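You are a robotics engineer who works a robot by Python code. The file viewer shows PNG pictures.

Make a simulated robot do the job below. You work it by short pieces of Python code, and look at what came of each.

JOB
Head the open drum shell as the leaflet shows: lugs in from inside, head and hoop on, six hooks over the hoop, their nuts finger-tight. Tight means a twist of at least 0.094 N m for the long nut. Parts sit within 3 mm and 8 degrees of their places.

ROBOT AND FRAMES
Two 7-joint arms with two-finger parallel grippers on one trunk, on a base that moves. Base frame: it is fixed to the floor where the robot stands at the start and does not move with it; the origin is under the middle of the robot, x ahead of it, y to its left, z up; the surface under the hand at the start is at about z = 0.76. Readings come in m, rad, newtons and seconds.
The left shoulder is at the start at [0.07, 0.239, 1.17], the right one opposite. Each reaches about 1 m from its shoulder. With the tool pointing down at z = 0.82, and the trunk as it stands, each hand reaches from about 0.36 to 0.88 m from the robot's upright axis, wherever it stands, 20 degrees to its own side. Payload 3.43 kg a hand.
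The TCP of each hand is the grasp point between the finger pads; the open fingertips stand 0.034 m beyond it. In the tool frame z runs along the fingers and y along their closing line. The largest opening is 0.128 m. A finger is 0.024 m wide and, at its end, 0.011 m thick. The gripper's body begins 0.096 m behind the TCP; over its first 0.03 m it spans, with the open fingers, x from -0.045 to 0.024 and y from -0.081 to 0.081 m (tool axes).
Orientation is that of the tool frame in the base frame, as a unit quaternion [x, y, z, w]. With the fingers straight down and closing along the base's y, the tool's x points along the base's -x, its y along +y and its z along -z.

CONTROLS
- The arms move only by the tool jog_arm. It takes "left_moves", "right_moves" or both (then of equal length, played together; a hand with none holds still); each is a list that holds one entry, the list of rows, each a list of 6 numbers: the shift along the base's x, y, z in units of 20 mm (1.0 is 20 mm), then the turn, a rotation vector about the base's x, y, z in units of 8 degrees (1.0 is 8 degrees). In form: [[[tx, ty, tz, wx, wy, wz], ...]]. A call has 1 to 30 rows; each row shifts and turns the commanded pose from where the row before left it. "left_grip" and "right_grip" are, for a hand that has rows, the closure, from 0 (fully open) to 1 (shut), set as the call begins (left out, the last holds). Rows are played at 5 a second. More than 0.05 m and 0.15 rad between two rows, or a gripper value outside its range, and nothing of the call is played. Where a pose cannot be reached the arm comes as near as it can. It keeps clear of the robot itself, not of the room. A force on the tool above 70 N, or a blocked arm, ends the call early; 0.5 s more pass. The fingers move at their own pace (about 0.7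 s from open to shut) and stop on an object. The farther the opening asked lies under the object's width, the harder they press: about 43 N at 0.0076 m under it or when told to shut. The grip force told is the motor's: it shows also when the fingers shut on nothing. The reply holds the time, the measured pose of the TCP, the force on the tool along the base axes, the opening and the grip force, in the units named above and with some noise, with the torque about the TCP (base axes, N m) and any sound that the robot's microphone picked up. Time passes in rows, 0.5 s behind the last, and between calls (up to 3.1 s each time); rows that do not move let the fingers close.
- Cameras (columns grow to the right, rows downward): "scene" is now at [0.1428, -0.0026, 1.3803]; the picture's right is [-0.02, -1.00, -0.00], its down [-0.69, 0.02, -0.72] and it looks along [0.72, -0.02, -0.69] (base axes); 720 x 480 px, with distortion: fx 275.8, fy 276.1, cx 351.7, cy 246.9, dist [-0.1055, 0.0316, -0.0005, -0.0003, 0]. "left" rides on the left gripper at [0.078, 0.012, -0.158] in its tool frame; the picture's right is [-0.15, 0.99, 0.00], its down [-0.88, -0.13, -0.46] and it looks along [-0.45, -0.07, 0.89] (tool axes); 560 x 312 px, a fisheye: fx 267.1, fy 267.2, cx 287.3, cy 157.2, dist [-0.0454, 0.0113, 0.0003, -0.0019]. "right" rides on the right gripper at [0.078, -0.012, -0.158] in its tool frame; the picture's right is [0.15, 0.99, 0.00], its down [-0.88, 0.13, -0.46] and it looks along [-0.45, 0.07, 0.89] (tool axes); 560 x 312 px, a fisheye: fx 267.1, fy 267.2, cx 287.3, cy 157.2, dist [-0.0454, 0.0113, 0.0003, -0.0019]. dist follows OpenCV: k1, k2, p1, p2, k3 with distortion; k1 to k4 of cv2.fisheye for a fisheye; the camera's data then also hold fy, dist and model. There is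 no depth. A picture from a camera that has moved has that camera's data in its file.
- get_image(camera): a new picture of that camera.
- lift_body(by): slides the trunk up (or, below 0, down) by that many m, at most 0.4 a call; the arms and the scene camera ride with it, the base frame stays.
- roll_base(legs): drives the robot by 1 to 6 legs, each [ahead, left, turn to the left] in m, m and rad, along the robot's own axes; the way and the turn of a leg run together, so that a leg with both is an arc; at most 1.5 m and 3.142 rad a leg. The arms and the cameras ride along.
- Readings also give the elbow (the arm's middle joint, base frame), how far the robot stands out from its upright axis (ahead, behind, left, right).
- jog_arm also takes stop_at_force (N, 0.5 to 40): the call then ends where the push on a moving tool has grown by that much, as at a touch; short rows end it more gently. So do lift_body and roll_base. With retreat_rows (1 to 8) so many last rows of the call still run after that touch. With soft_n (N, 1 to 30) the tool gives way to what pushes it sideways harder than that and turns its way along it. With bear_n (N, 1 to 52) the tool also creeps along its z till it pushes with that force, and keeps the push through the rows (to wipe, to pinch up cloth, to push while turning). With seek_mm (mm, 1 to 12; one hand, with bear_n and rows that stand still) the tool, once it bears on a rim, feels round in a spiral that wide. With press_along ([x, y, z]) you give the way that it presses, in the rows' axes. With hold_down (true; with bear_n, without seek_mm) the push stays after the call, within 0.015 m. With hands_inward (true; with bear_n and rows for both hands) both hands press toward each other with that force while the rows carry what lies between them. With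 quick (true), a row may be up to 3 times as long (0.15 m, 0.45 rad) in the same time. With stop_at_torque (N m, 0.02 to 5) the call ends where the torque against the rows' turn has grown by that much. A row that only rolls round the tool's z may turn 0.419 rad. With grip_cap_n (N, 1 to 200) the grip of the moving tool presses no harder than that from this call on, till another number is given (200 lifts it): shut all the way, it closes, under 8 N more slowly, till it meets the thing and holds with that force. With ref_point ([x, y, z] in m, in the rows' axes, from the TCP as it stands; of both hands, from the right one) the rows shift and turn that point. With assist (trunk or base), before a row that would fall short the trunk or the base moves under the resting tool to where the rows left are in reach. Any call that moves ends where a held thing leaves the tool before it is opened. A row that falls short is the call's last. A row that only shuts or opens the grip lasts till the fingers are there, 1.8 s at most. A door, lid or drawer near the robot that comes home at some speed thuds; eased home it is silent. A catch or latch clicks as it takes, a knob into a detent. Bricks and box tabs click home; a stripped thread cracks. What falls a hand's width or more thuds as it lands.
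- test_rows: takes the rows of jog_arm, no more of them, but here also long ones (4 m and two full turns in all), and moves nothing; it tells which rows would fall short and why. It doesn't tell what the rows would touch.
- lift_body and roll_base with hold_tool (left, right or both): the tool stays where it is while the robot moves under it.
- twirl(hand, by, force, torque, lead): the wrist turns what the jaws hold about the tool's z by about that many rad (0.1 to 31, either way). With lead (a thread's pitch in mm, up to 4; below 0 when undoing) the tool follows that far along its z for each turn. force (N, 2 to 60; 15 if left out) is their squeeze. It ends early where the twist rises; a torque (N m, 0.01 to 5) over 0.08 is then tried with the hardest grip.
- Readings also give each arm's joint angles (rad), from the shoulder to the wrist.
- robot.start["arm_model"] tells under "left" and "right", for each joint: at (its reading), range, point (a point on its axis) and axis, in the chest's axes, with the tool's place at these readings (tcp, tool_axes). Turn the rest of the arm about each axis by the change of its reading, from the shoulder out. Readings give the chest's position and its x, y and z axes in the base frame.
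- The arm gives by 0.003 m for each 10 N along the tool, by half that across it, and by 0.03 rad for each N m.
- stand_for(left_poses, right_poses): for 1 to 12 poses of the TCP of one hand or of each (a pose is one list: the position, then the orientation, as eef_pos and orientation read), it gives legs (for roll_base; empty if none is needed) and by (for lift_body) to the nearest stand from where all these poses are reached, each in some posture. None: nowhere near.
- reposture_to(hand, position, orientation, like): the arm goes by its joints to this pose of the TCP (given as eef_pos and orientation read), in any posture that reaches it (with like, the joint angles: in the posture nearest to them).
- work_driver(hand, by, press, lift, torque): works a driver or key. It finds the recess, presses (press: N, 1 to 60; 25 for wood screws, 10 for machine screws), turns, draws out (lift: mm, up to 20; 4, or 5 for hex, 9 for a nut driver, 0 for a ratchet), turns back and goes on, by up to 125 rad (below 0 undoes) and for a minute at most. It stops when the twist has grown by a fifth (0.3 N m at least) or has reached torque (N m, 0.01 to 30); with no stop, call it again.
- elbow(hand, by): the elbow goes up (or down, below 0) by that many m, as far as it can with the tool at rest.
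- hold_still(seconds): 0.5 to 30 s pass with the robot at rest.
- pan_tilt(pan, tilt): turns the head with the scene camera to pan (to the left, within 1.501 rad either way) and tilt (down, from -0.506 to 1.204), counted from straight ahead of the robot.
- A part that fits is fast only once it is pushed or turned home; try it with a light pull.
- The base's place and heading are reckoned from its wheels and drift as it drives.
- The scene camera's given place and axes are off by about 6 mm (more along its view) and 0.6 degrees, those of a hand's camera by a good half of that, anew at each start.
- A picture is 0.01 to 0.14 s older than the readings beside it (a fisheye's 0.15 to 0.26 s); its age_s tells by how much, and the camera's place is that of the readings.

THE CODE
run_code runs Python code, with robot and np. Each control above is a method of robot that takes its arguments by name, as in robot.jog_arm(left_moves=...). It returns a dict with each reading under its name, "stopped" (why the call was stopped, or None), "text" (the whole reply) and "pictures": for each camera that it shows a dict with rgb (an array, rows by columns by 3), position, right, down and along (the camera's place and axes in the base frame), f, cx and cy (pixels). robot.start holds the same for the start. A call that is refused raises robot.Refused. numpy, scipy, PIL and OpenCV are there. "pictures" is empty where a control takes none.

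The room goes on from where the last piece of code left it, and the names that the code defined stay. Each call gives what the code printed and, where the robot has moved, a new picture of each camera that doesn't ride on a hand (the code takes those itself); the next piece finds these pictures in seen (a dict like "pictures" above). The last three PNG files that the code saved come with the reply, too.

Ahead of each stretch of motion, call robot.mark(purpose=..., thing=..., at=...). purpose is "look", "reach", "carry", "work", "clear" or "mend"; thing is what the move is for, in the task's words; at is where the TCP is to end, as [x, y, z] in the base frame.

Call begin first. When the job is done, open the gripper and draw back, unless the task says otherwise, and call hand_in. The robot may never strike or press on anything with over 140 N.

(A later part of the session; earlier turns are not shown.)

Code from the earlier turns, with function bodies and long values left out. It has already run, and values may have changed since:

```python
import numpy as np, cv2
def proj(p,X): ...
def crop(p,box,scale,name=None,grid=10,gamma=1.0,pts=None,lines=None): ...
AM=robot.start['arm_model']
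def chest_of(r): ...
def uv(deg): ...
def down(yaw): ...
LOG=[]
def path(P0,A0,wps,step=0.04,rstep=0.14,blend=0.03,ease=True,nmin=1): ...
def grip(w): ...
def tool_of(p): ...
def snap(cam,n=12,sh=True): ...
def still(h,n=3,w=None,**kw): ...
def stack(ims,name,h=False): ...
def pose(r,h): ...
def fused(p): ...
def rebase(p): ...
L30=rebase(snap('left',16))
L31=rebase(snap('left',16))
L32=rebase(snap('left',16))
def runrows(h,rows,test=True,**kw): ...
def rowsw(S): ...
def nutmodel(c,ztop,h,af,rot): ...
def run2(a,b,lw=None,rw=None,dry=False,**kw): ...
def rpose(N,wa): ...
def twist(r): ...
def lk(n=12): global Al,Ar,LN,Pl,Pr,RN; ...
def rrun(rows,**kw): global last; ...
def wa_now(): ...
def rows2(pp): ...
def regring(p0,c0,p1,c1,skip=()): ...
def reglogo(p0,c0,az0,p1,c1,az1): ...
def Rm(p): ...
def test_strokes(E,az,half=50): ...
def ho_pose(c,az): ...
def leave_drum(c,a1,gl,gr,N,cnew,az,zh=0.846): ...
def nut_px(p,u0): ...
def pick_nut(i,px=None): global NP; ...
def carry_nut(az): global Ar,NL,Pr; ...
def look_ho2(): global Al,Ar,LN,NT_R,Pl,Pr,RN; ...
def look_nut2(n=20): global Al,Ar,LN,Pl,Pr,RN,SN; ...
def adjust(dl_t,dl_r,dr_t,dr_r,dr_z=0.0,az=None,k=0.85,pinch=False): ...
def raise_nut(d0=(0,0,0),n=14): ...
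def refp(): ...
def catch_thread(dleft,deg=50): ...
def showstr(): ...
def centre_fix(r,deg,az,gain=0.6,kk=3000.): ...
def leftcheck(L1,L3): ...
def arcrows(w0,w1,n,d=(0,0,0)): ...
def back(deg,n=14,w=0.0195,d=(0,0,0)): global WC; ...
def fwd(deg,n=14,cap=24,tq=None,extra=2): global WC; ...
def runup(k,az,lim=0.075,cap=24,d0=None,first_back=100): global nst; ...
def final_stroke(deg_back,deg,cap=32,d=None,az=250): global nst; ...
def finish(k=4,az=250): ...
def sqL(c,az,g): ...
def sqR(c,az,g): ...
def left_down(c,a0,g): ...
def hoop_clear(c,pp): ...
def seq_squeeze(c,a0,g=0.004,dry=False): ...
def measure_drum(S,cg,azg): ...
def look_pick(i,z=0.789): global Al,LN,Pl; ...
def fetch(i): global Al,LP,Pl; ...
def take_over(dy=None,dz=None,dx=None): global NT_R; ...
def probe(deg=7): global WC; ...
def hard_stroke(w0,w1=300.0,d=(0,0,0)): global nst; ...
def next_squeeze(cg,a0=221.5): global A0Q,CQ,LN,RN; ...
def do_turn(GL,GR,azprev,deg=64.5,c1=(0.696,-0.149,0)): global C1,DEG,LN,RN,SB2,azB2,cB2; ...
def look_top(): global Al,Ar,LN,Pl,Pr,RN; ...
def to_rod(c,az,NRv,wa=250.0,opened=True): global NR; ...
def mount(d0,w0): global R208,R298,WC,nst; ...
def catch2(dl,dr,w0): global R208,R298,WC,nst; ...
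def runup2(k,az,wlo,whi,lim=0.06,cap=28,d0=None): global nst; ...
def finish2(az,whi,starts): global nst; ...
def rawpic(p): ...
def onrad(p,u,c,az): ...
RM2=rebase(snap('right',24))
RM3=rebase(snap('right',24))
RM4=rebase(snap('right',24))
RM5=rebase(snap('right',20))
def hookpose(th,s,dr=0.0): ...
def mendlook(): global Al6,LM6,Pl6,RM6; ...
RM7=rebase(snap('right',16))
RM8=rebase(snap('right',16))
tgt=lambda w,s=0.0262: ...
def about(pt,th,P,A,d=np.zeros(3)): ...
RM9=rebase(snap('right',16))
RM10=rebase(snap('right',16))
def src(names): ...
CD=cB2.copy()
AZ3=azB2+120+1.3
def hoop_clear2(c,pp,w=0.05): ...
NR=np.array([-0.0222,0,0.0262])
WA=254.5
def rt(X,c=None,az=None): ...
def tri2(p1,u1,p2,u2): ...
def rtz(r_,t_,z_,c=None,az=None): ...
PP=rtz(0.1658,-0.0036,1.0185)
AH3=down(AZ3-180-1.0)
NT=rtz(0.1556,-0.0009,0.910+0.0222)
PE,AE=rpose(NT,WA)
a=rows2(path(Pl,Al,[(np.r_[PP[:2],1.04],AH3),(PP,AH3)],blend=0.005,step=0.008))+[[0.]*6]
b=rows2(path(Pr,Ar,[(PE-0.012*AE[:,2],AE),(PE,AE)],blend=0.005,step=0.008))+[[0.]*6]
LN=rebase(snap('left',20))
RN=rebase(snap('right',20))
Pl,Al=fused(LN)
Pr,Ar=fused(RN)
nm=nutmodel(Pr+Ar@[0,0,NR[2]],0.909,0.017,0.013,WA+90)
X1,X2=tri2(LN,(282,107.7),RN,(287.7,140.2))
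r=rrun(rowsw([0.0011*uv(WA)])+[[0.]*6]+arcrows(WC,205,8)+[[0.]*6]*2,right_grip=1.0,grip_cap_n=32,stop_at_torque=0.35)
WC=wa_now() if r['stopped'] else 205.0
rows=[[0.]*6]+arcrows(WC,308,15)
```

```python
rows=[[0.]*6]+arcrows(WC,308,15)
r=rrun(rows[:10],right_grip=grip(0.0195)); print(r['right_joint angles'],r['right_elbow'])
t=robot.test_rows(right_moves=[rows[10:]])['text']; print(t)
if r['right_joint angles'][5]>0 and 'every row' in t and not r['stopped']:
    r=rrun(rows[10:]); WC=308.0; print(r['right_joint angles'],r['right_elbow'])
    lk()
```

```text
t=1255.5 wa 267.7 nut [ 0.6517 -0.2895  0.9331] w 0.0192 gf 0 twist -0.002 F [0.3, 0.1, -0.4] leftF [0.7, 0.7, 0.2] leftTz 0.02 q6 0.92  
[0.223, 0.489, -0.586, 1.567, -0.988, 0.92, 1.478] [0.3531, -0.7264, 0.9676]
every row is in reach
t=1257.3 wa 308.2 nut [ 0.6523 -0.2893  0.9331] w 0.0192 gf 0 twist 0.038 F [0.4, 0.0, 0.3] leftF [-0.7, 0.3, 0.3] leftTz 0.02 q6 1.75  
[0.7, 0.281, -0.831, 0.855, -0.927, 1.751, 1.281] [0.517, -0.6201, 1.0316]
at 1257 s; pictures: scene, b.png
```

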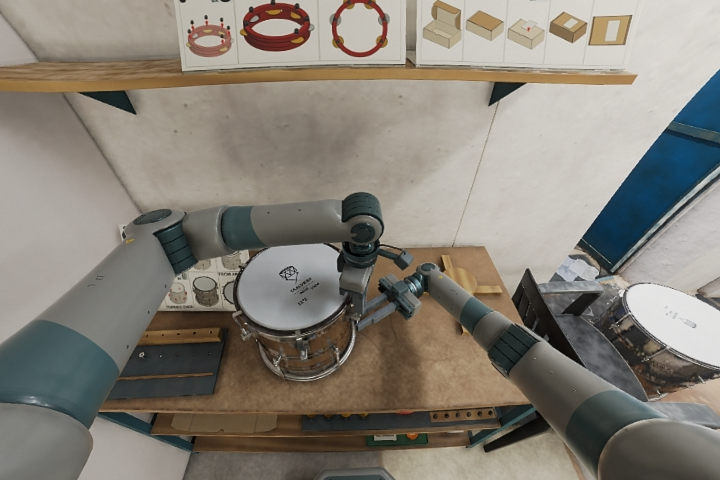

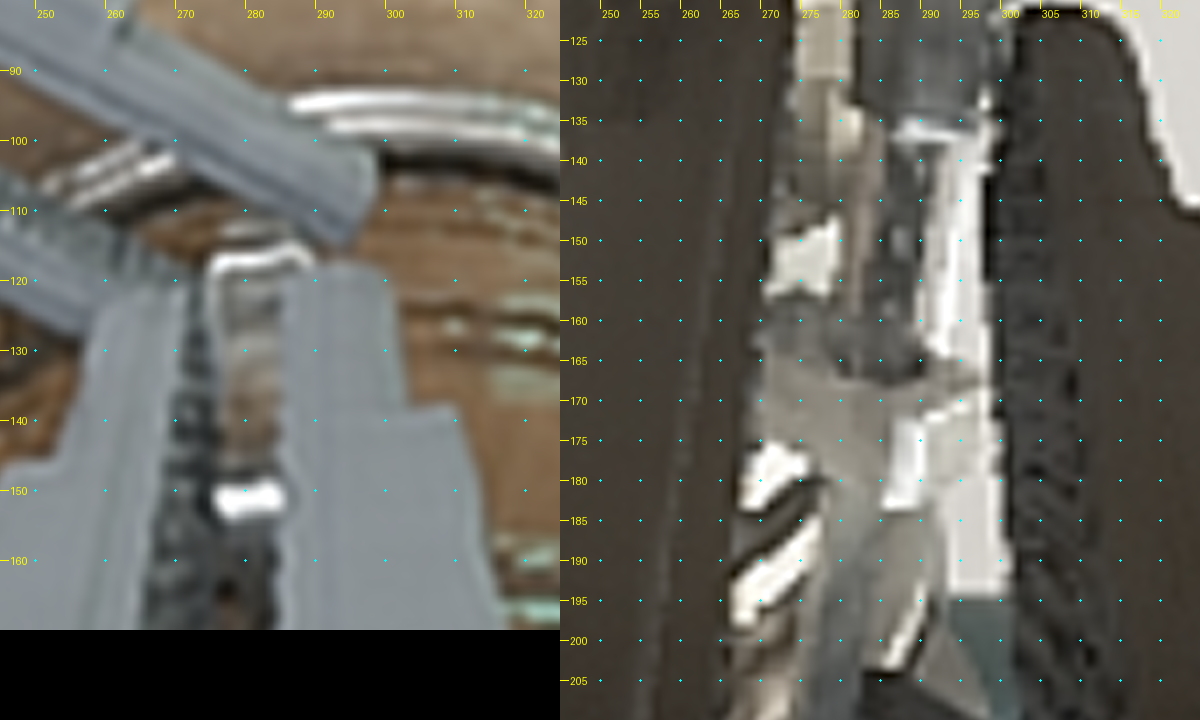

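```python
R308=[]; 
def undo_stroke(w1,d=(0,0,0)):
    global WC
    n=int((WC-w1)/7.3)+1
    r=rrun(rowsw([d])+arcrows(WC,w1,n)+[[0.]*6]*2,right_grip=1.0,grip_cap_n=28,stop_at_torque=0.3)
    WC=wa_now() if r['stopped'] else w1
    R308.append(rebase(snap('right',8))); return r
def back_to(w1,d=(0,0,0),w=0.0195):
    global WC
    rows=[[0.]*6]+arcrows(WC,w1,int(abs(WC-w1)/7.3)+1,d)
    t=robot.test_rows(right_moves=[rows])['text']; assert 'every row' in t,t
    r=rrun(rows,right_grip=grip(w)); WC=float(w1); return r
robot.mark(purpose='mend',thing='long nut',at=[float(v) for v in rpose(NT,257)[0]])
r=undo_stroke(205.,0.001*uv(218))
for i in range(4):
    if r['stopped'] or abs(twist(r))>0.1 or np.linalg.norm(r['right_mean force'])>5 or r['right_gripper_width']>0.0131: print('halt'); break
    r=back_to(308.)
    if r['stopped'] or np.linalg.norm(r['right_ft_force'])>4: print('halt'); break
    r=undo_stroke(205. if i<3 else 257.)
stack([crop(p,(265,105,310,185),6,grid=5,gamma=0.7) for p in R308[-5:]],'a.png',h=True)
lk()
```

```text
t=1261.0 wa 205.2 nut [ 0.6507 -0.2901  0.9337] w 0.0124 gf 23 twist -0.024 F [-0.77, -0.18, -0.34] leftF [1.22, 0.26, 0.17] leftTz -0.04 q6 -0.48  
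t=1265.0 wa 308.2 nut [ 0.6524 -0.2912  0.9317] w 0.0191 gf 0 twist 0.009 F [-0.2, -0.4, -0.3] leftF [0.3, -0.9, -0.5] leftTz -0.03 q6 1.76  
t=1269.4 wa 205.3 nut [ 0.6514 -0.2895  0.933 ] w 0.0121 gf 24 twist -0.003 F [0.56, -0.86, -0.25] leftF [-0.31, 0.77, 1.26] leftTz 0.00 q6 -0.48  
t=1273.4 wa 308.3 nut [ 0.6518 -0.2897  0.9334] w 0.0192 gf 0 twist -0.015 F [0.1, 0.2, -0.1] leftF [0.2, 0.0, 0.3] leftTz 0.04 q6 1.76  
t=1277.5 wa 205.3 nut [ 0.6521 -0.2894  0.932 ] w 0.0123 gf 24 twist -0.025 F [-0.2, -0.29, -0.26] leftF [0.59, -0.03, 1.58] leftTz 0.02 q6 -0.50  
t=1281.7 wa 308.2 nut [ 0.6518 -0.2892  0.9324] w 0.0193 gf 0 twist -0.030 F [-1.0, 0.0, 0.5] leftF [-0.2, 0.1, -0.5] leftTz 0.01 q6 1.77  
t=1285.9 wa 205.5 nut [ 0.6517 -0.29    0.9319] w 0.0121 gf 24 twist 0.024 F [0.02, 0.27, 0.04] leftF [0.2, -0.42, 1.41] leftTz -0.01 q6 -0.50  
t=1290.0 wa 308.4 nut [ 0.6518 -0.29    0.9317] w 0.0194 gf 0 twist 0.031 F [0.8, 0.3, -0.2] leftF [0.2, -0.6, -0.9] leftTz -0.02 q6 1.77  
t=1292.3 wa 257.2 nut [ 0.6516 -0.289   0.9322] w 0.0124 gf 25 twist 0.020 F [-0.43, 1.53, 0.45] leftF [0.38, -0.92, 0.23] leftTz 0.00 q6 0.73
at 1292 s; pictures: scene, a.png, b.png
```

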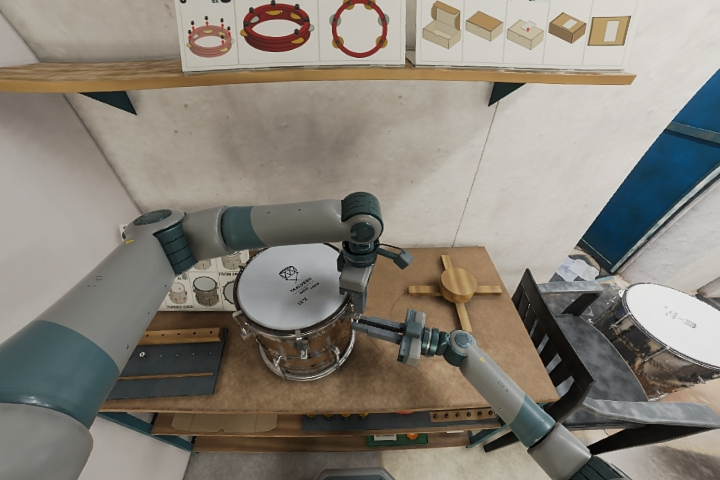

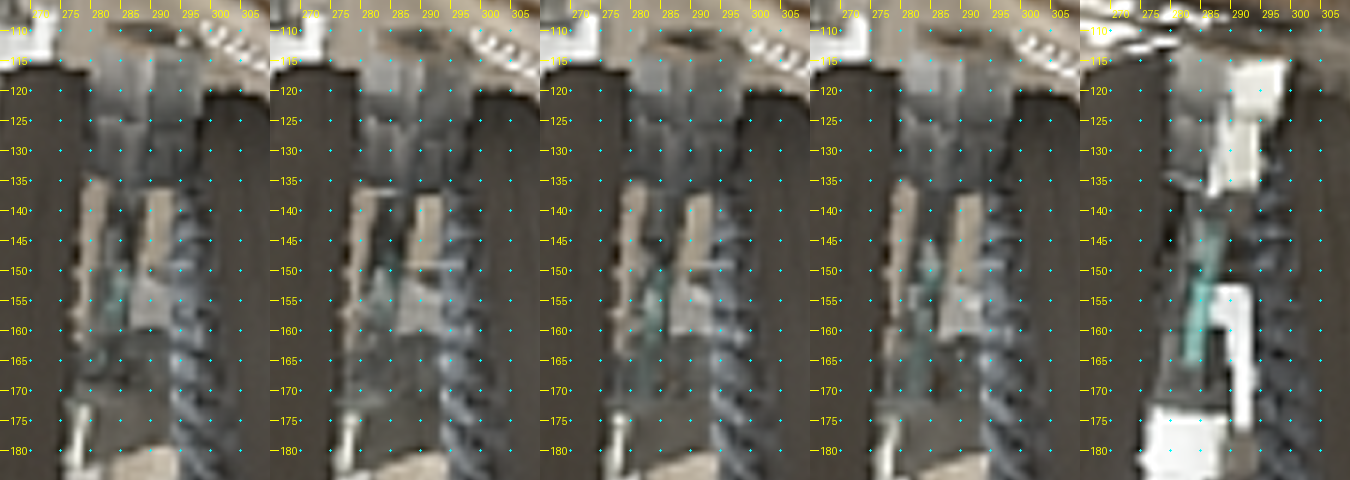

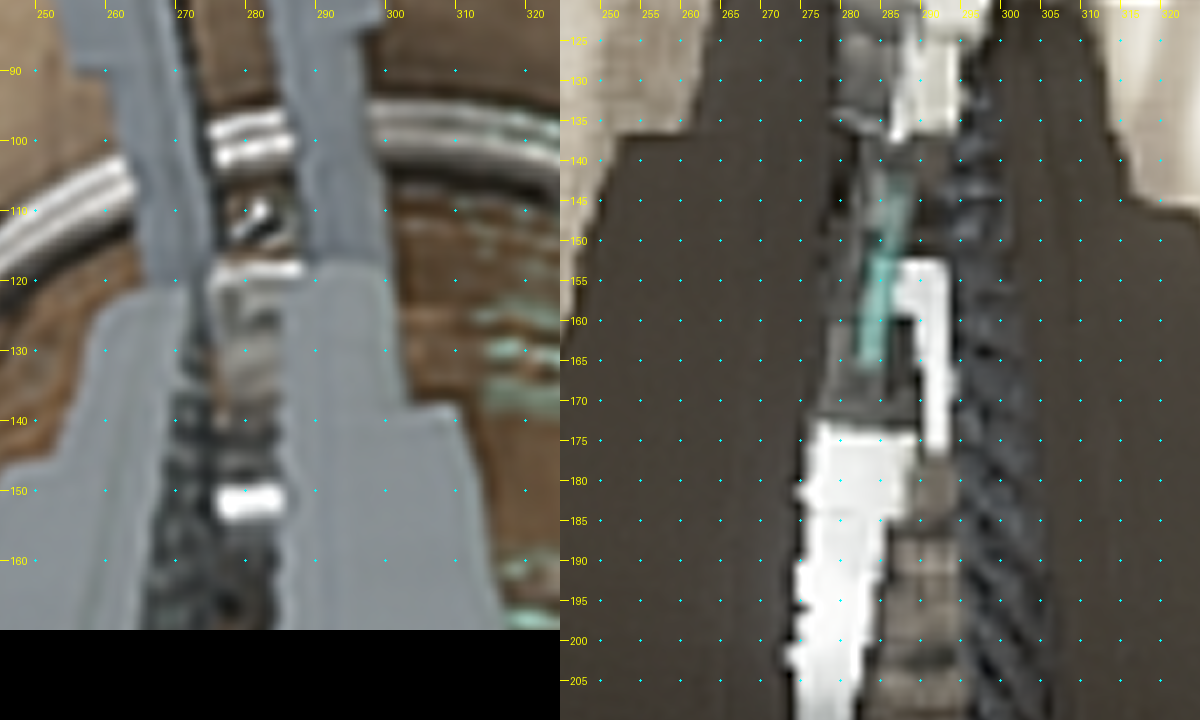

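```python
A3=AZ3; axis_t=uv(A3+90); PH0,AH0=pose(last,'left'); PH0=(PH0+Pl)/2; EY=PH0-0.0084*uv(A3); EY[2]=0.943
print(rt(PH0),rt(EY))
pp=[hookpose(th,s) for th,s in [(0,0),(3,.002),(7,.003),(11,.0035),(13.3,.0045),(13,.009),(12,.015),(11,.022),(9.5,.0265),(8,.029)]]
a=[[0.]*6]+rows2(pp)+[[0.]*6]*3
robot.mark(purpose='mend',thing='hook',at=[float(v) for v in hookpose(0,0.028)[0]])
r=run2(a,[[0.]*6],rw=0.026,stop_at_force=9); print(r['left_mean force'] if 'left_mean force' in r else '')
LN=rebase(snap('left',20)); RN=rebase(snap('right',20)); Pl,Al=fused(LN); print(rt(Pl))
stack([crop(LN,(245,90,325,200),7,grid=10,gamma=0.8),crop(RN,(250,130,330,240),7,grid=5,gamma=1.0)],'b.png',h=True)
```

```text
r 0.1655 t -0.0043 z 1.0182 r 0.1571 t -0.0043 z 0.9430
t=1295.6 stop=None
 left P=[ 0.6452 -0.3125  1.0443] z=[ 0.034  0.137 -0.99 ] x=[-0.227 -0.964 -0.141] F=[0.3, 0.9, -4.6] T=[-0.05, -0.05, -0.01] w=0.0093 gf=27.9 q=[1.407, 0.141, -1.538, 1.805, 1.374, -1.754, 2.89] elb=[0.5963, -0.0083, 1.2648]
 right P=[ 0.6473 -0.3166  0.9101] z=[ 0.226  0.974 -0.001] x=[ 0.003 -0.001 -1.   ] F=[0.2, -0.8, 0.2] T=[0.02, -0.01, 0.01] w=0.0265 gf=0.0 q=[0.094, 0.464, -0.511, 1.691, -1.087, 0.737, 1.52] elb=[0.3063, -0.7251, 0.9503]
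[0.69, 0.61, -3.6]
r 0.1802 t -0.0037 z 1.0440
at 1296 s; pictures: scene, b.png
```

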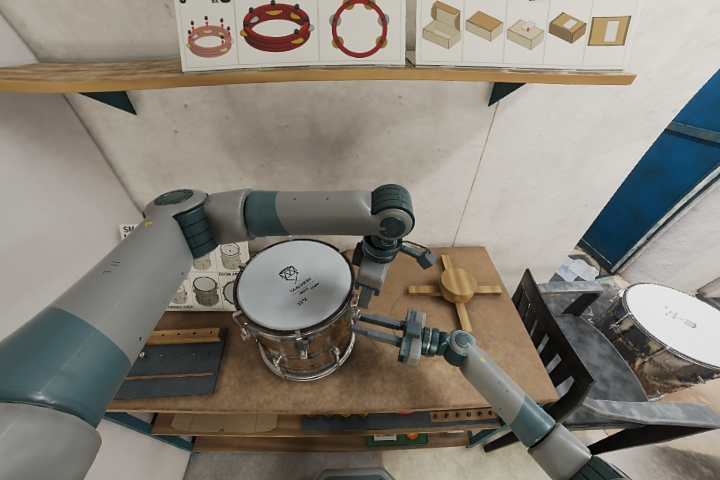

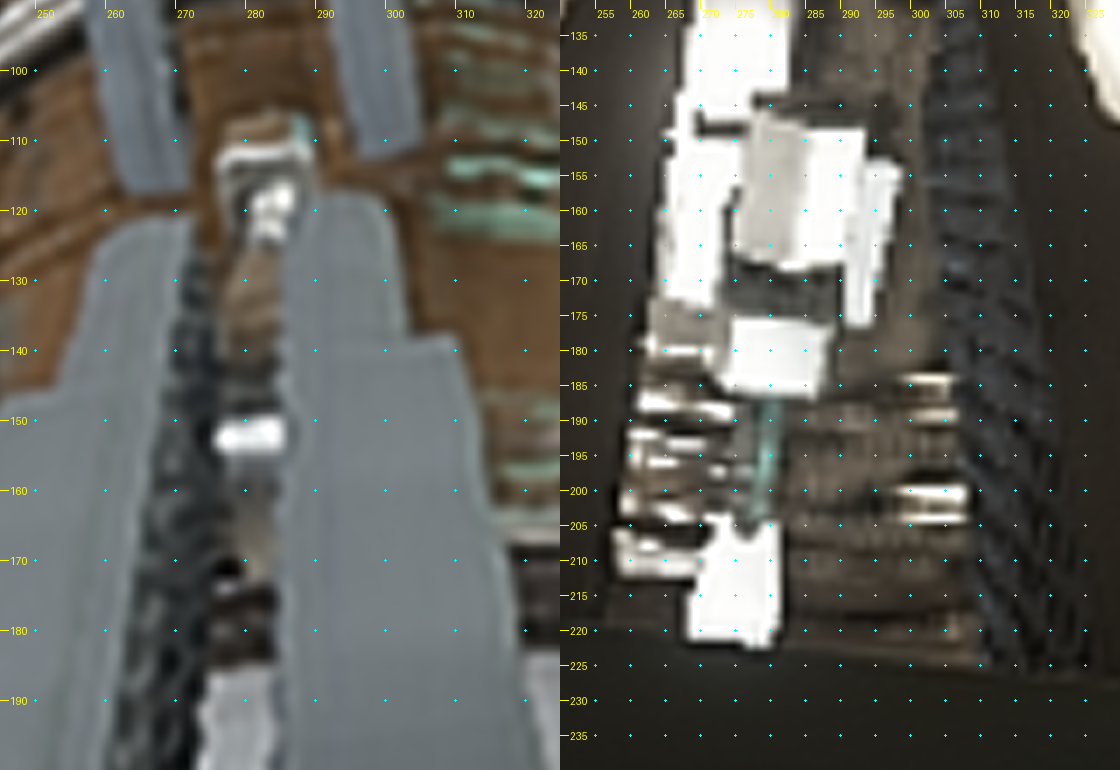

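```python
pp=[hookpose(th,s) for th,s in [(8,.029),(7,.0293),(5.7,.0294),(4.3,.0294),(2.9,.0293),(1.5,.0292),(0.4,.0290)]]
r=runrows('left',rows2(pp)+[[0.]*6]*3,stop_at_force=5); print(r.get('left_mean force'))
LN=rebase(snap('left',20)); RN=rebase(snap('right',20)); SN=snap('scene',16); Pl,Al=fused(LN); print(rt(Pl))
stack([crop(LN,(245,90,325,200),7,grid=10,gamma=0.8),crop(RN,(250,130,330,240),7,grid=5,gamma=1.0)],'b.png',h=True)
```

```text
t=1297.3 stop=stopped in row 6 (left hand): the force on the tool changed by as much as was asked; the commanded pose now lies on the row's line, as far along as the tool got
 left P=[ 0.6471 -0.309   1.0465] z=[ 0.012  0.053 -0.999] x=[-0.23  -0.972 -0.054] F=[-0.9, -2.1, -1.8] T=[-0.12, 0.06, 0.01] w=0.0093 gf=27.8 q=[1.384, 0.197, -1.496, 1.826, 1.384, -1.703, 2.848] elb=[0.5887, 0.0172, 1.2579]
None
r 0.1762 t -0.0027 z 1.0460
at 1297 s; pictures: scene, b.png
```

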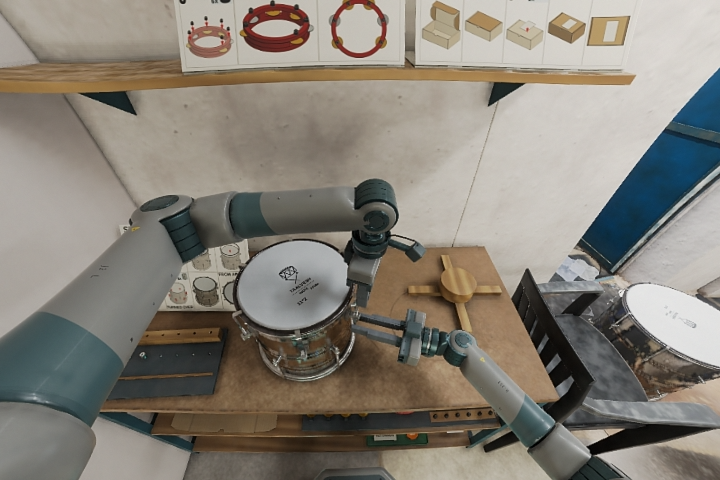

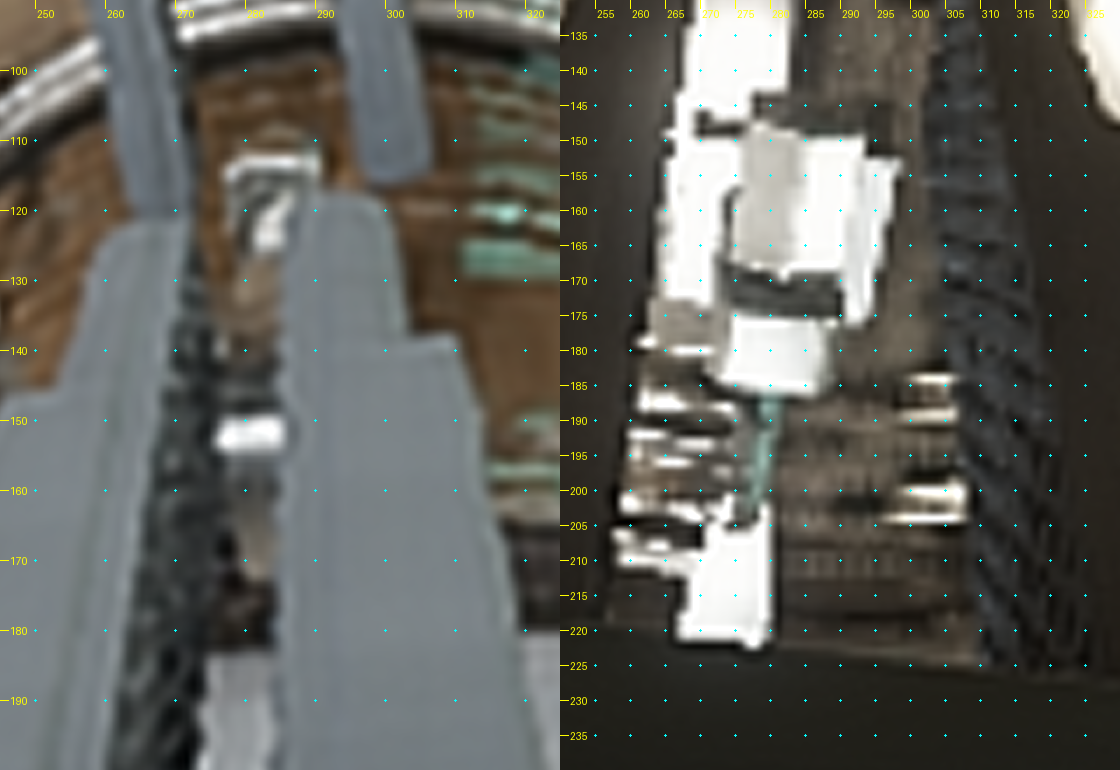

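```python
for nm_,X in [('lug edge',rtz(0.1661,-0.0033,0.944)),('hoop outer',rtz(0.1477,-0.0039,1.016)),('hoop top',rtz(0.1459,-0.0036,1.024))]:
    print(nm_,proj(LN,X))
for r_ in LOG[-3:]:
    P,A=pose(r_,'left'); print(r_['clock'],rt(P),'lean %.1f'%np.degrees(np.arcsin(-A[:,2]@uv(A3))),r_['left_ft_force'],r_['left_joint angles'])
P2,A2=tool_of(snap('left',3)); print(rt(P2),'lean %.1f'%np.degrees(np.arcsin(-A2[:,2]@uv(A3))))
u=proj(SN,rtz(0.156,-0.003,1.0))[0]; print(u)
stack([crop(LN,(255,135,315,195),12,grid=5,gamma=0.6),crop(SN,(u[0]-20,u[1]-25,u[0]+20,u[1]+35),12,grid=5,gamma=0.7)],'b.png',h=True)
crop(RN,(0,0,560,312),2,name='a.png',grid=50,gamma=0.8)
```

```text
lug edge [[284.0532 112.7307]]
hoop outer [[288.3897 164.5414]]
hoop top [[288.5053 171.7656]]
1292.3 r 0.1656 t -0.0045 z 1.0183 lean -0.5 [-0.1, -2.3, 1.1] [1.33, 0.246, -1.497, 1.836, 1.344, -1.634, 2.81]
1295.6 r 0.1803 t -0.0035 z 1.0443 lean 8.1 [0.3, 0.9, -4.6] [1.407, 0.141, -1.538, 1.805, 1.374, -1.754, 2.89]
1297.3 r 0.1765 t -0.0025 z 1.0465 lean 3.1 [-0.9, -2.1, -1.8] [1.384, 0.197, -1.496, 1.826, 1.384, -1.703, 2.848]
r 0.1753 t -0.0032 z 1.0445 lean 3.1
[354.9427 302.0899]
at 1297 s; pictures: b.png, a.png
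```

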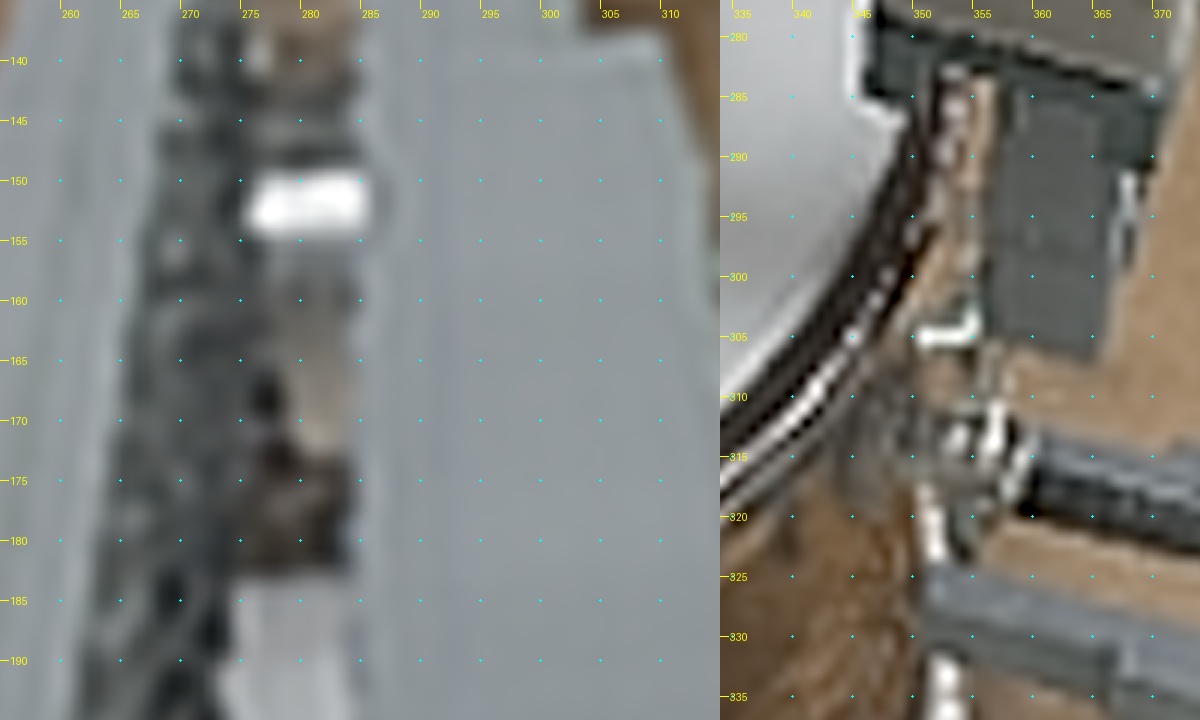

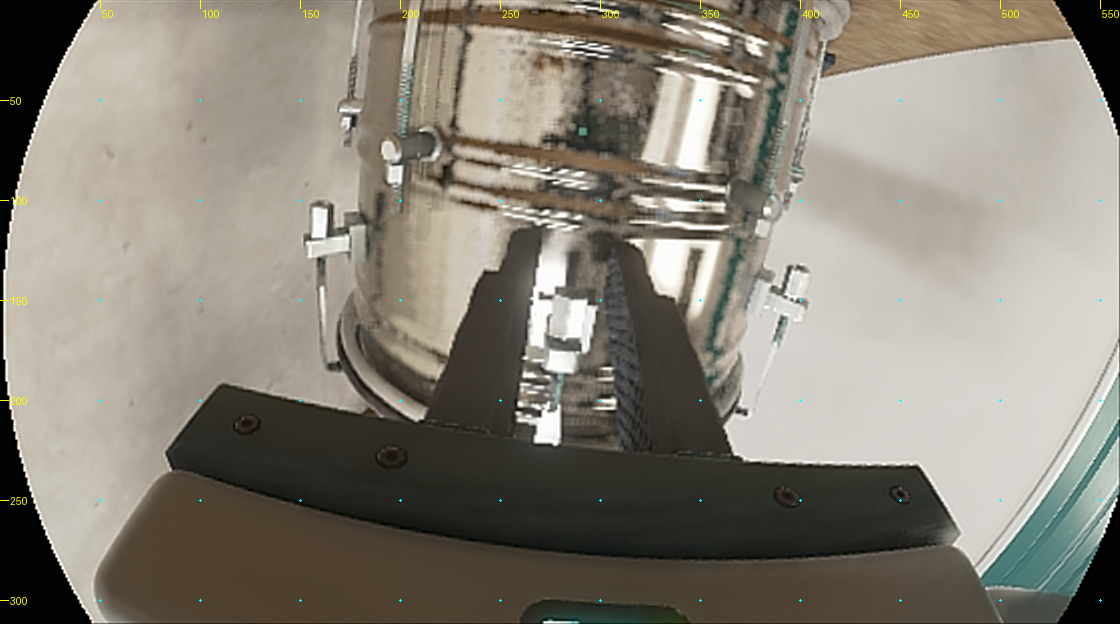

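```python
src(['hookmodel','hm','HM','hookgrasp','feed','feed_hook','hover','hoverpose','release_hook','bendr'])
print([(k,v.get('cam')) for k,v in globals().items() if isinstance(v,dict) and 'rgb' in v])
RN=rebase(snap('right',40))
stack([crop(RN,(148,95,188,200),9,grid=5,gamma=1.0),crop(RN,(355,125,410,230),9,grid=5,gamma=1.3)],'b.png',h=True)
SN=snap('scene',40)
stack([crop(SN,(226,300,256,345),18,grid=5,gamma=0.8),crop(SN,(325,235,355,280),18,grid=5,gamma=0.8)],'a.png',h=True)
```

```text
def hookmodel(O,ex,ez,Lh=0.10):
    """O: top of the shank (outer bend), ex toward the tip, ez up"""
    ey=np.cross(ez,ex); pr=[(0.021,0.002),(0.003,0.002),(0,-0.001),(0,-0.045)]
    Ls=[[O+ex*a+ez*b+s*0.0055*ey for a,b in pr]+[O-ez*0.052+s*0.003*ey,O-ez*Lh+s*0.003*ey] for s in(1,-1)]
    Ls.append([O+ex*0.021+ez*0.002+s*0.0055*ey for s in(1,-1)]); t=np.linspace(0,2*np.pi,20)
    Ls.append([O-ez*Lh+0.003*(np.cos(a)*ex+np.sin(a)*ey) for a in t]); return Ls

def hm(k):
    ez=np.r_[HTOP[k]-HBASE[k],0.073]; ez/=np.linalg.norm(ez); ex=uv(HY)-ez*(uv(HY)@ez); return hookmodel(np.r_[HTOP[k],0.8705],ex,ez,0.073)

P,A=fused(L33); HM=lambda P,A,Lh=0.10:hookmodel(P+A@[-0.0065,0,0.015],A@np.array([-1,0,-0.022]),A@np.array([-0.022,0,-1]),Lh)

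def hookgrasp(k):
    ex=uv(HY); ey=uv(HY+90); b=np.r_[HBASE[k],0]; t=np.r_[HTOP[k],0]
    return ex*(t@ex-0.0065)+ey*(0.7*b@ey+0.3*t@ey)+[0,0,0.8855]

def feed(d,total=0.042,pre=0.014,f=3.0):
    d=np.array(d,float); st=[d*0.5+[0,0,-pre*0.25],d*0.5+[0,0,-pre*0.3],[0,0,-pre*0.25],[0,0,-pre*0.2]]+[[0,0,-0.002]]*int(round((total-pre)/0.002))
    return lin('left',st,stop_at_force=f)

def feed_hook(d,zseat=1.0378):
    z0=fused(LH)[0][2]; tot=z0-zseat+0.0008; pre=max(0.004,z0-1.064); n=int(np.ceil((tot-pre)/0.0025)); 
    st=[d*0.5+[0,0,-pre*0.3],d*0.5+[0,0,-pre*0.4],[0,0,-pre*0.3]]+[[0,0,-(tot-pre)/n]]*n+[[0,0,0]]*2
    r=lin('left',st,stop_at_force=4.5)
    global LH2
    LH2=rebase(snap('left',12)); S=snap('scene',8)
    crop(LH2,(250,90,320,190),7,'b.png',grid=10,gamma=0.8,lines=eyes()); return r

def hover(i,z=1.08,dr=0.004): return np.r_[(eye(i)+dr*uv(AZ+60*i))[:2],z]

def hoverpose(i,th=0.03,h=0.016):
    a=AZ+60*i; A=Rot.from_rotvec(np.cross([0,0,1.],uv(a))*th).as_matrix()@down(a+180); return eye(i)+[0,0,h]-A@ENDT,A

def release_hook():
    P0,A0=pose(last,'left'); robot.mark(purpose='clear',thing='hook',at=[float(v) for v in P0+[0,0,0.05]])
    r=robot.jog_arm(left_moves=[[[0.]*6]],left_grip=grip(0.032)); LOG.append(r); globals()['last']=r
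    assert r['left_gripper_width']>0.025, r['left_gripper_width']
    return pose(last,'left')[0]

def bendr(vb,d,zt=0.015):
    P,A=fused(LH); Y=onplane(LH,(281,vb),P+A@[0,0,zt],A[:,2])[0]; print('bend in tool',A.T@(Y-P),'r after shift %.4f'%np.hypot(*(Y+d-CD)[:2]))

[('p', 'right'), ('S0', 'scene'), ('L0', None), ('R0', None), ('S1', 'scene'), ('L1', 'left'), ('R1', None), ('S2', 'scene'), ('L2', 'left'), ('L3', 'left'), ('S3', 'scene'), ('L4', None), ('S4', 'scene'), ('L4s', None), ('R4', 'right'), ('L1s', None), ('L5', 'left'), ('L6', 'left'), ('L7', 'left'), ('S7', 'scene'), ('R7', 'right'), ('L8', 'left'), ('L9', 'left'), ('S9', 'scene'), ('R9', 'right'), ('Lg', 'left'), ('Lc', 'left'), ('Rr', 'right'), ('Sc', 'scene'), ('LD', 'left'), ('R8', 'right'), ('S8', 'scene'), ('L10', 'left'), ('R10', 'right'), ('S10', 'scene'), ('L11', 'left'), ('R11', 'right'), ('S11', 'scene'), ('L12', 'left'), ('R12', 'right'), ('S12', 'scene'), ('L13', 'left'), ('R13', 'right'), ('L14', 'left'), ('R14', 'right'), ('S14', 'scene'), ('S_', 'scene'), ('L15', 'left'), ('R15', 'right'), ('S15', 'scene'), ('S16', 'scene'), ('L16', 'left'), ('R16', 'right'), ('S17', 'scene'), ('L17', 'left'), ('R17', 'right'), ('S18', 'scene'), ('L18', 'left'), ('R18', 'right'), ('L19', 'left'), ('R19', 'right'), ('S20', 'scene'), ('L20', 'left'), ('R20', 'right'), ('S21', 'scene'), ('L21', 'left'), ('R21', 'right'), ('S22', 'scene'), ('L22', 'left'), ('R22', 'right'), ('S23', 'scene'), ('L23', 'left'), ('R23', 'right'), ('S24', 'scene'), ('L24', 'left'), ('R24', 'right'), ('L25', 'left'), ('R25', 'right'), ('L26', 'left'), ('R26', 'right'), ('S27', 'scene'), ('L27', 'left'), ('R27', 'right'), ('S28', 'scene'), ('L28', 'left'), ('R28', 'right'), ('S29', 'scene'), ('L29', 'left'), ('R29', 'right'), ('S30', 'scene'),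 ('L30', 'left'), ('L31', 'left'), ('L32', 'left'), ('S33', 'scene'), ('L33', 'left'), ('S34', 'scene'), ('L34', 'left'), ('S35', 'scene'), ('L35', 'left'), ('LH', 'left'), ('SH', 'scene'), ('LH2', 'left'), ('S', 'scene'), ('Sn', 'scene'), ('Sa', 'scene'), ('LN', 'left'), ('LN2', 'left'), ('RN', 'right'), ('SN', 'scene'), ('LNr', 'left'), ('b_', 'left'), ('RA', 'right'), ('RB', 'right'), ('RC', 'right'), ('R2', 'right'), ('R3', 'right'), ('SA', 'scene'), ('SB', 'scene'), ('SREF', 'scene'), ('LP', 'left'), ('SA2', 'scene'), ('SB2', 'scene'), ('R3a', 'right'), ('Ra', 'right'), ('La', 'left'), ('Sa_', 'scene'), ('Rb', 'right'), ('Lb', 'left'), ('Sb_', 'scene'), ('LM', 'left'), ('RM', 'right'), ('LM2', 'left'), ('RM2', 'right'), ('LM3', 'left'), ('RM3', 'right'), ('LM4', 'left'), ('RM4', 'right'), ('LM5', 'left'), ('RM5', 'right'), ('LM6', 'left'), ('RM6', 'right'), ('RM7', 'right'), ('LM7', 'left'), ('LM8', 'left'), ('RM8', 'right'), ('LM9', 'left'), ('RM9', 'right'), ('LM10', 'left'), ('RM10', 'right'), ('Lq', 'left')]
at 1297 s; pictures: b.png, a.png
```

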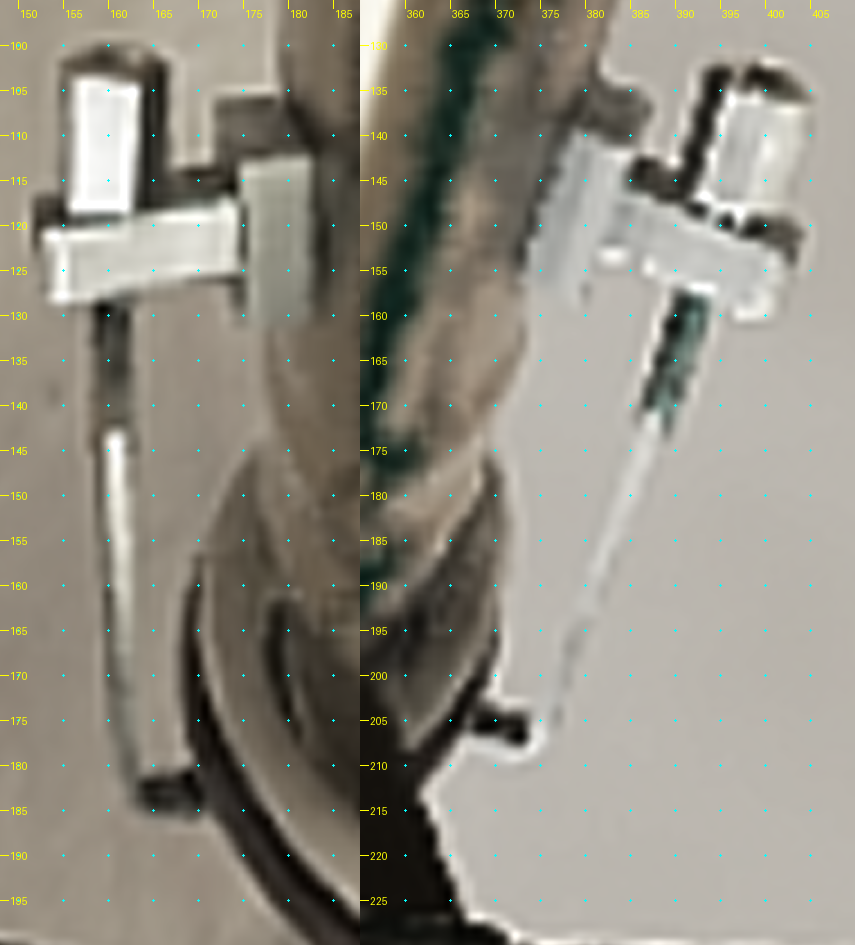

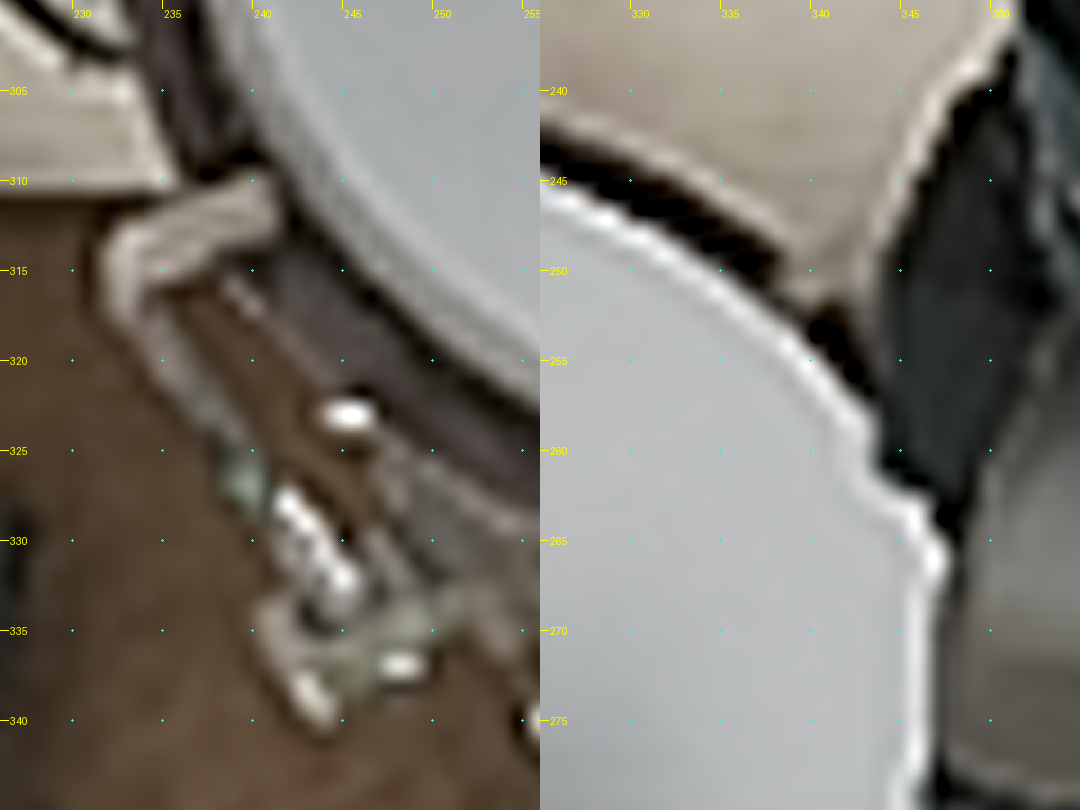

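```python
stack([crop(L30,(0,0,560,312),1.1,grid=50),crop(L31,(0,0,560,312),1.1,grid=50),crop(L32,(0,0,560,312),1.1,grid=50)],'a.png')
stack([crop(p,(150,40,215,125),6,grid=10,gamma=0.8) for p in (RM7,RM8,RM9,RM10)],'b.png',h=True)
stack([crop(p,(0,0,560,312),1.0,grid=50,gamma=0.8) for p in (RM3,RM4,RM5,RM7)],'c.png')
```

```text
at 1297 s; pictures: a.png, b.png, c.png
```

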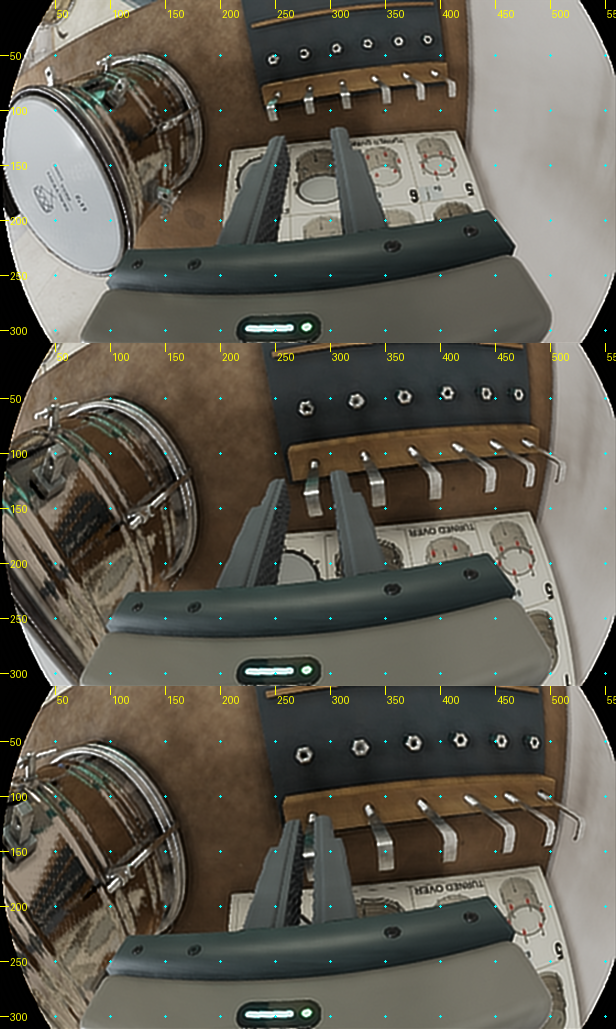

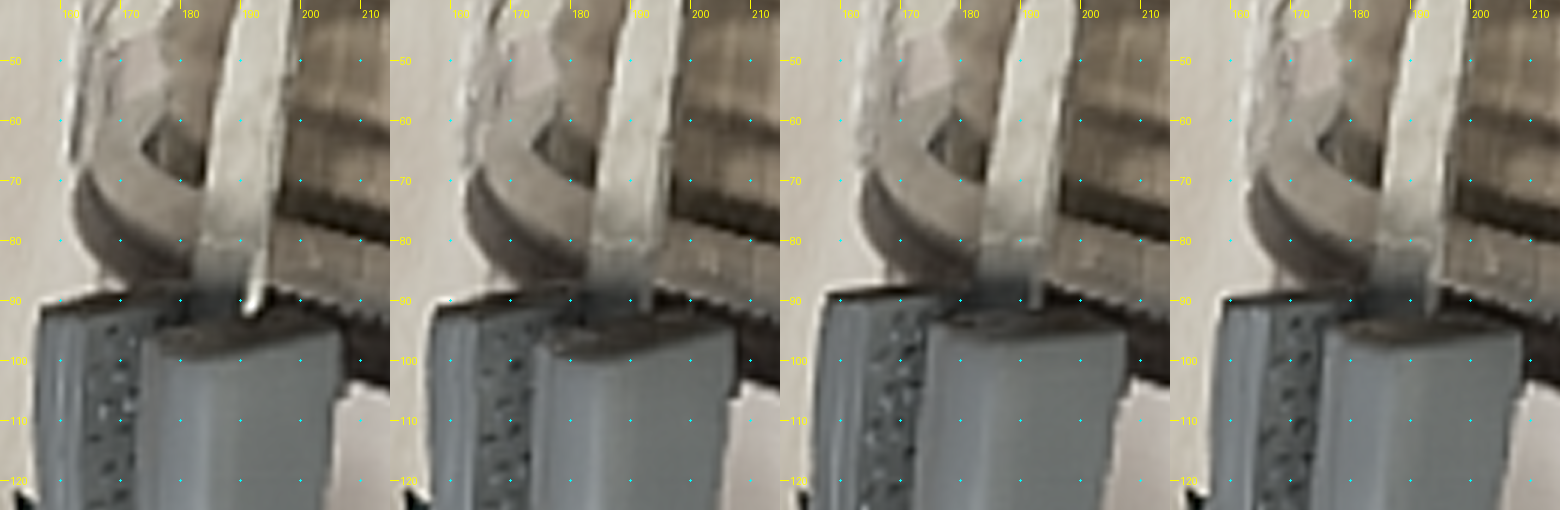

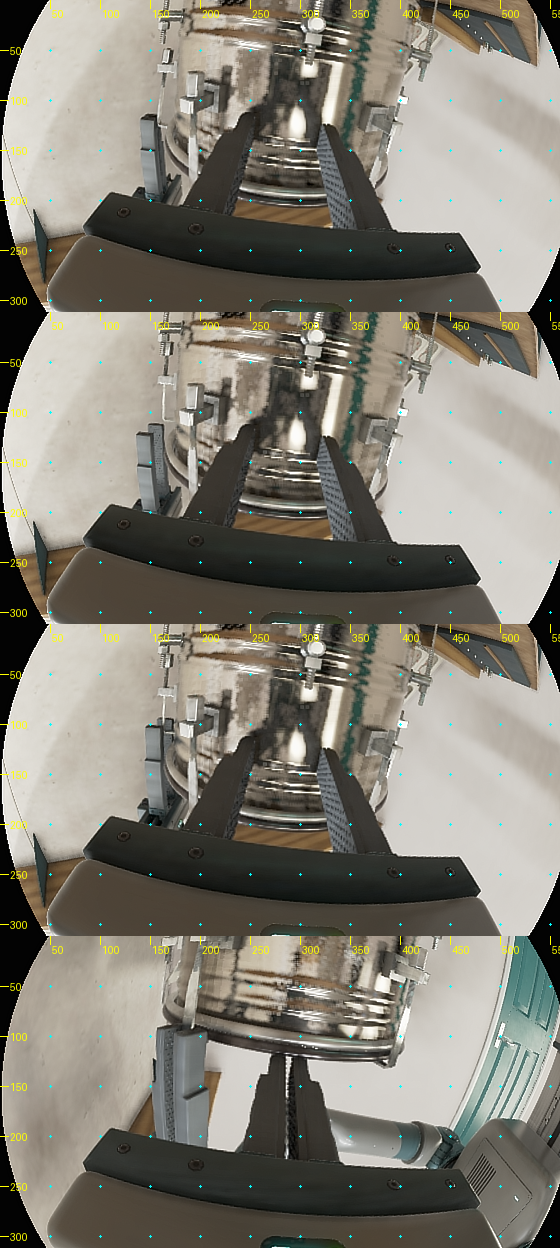

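```python
stack([crop(L32,(425,85,485,150),11,grid=5,gamma=0.9),crop(L31,(420,80,475,135),13,grid=5,gamma=0.9)],'a.png',h=True)
stack([crop(p,(150,55,195,135),9,grid=5,gamma=0.9) for p in (RM3,RM4,RM2)],'b.png',h=True)
```

```text
at 1297 s; pictures: a.png, b.png
```

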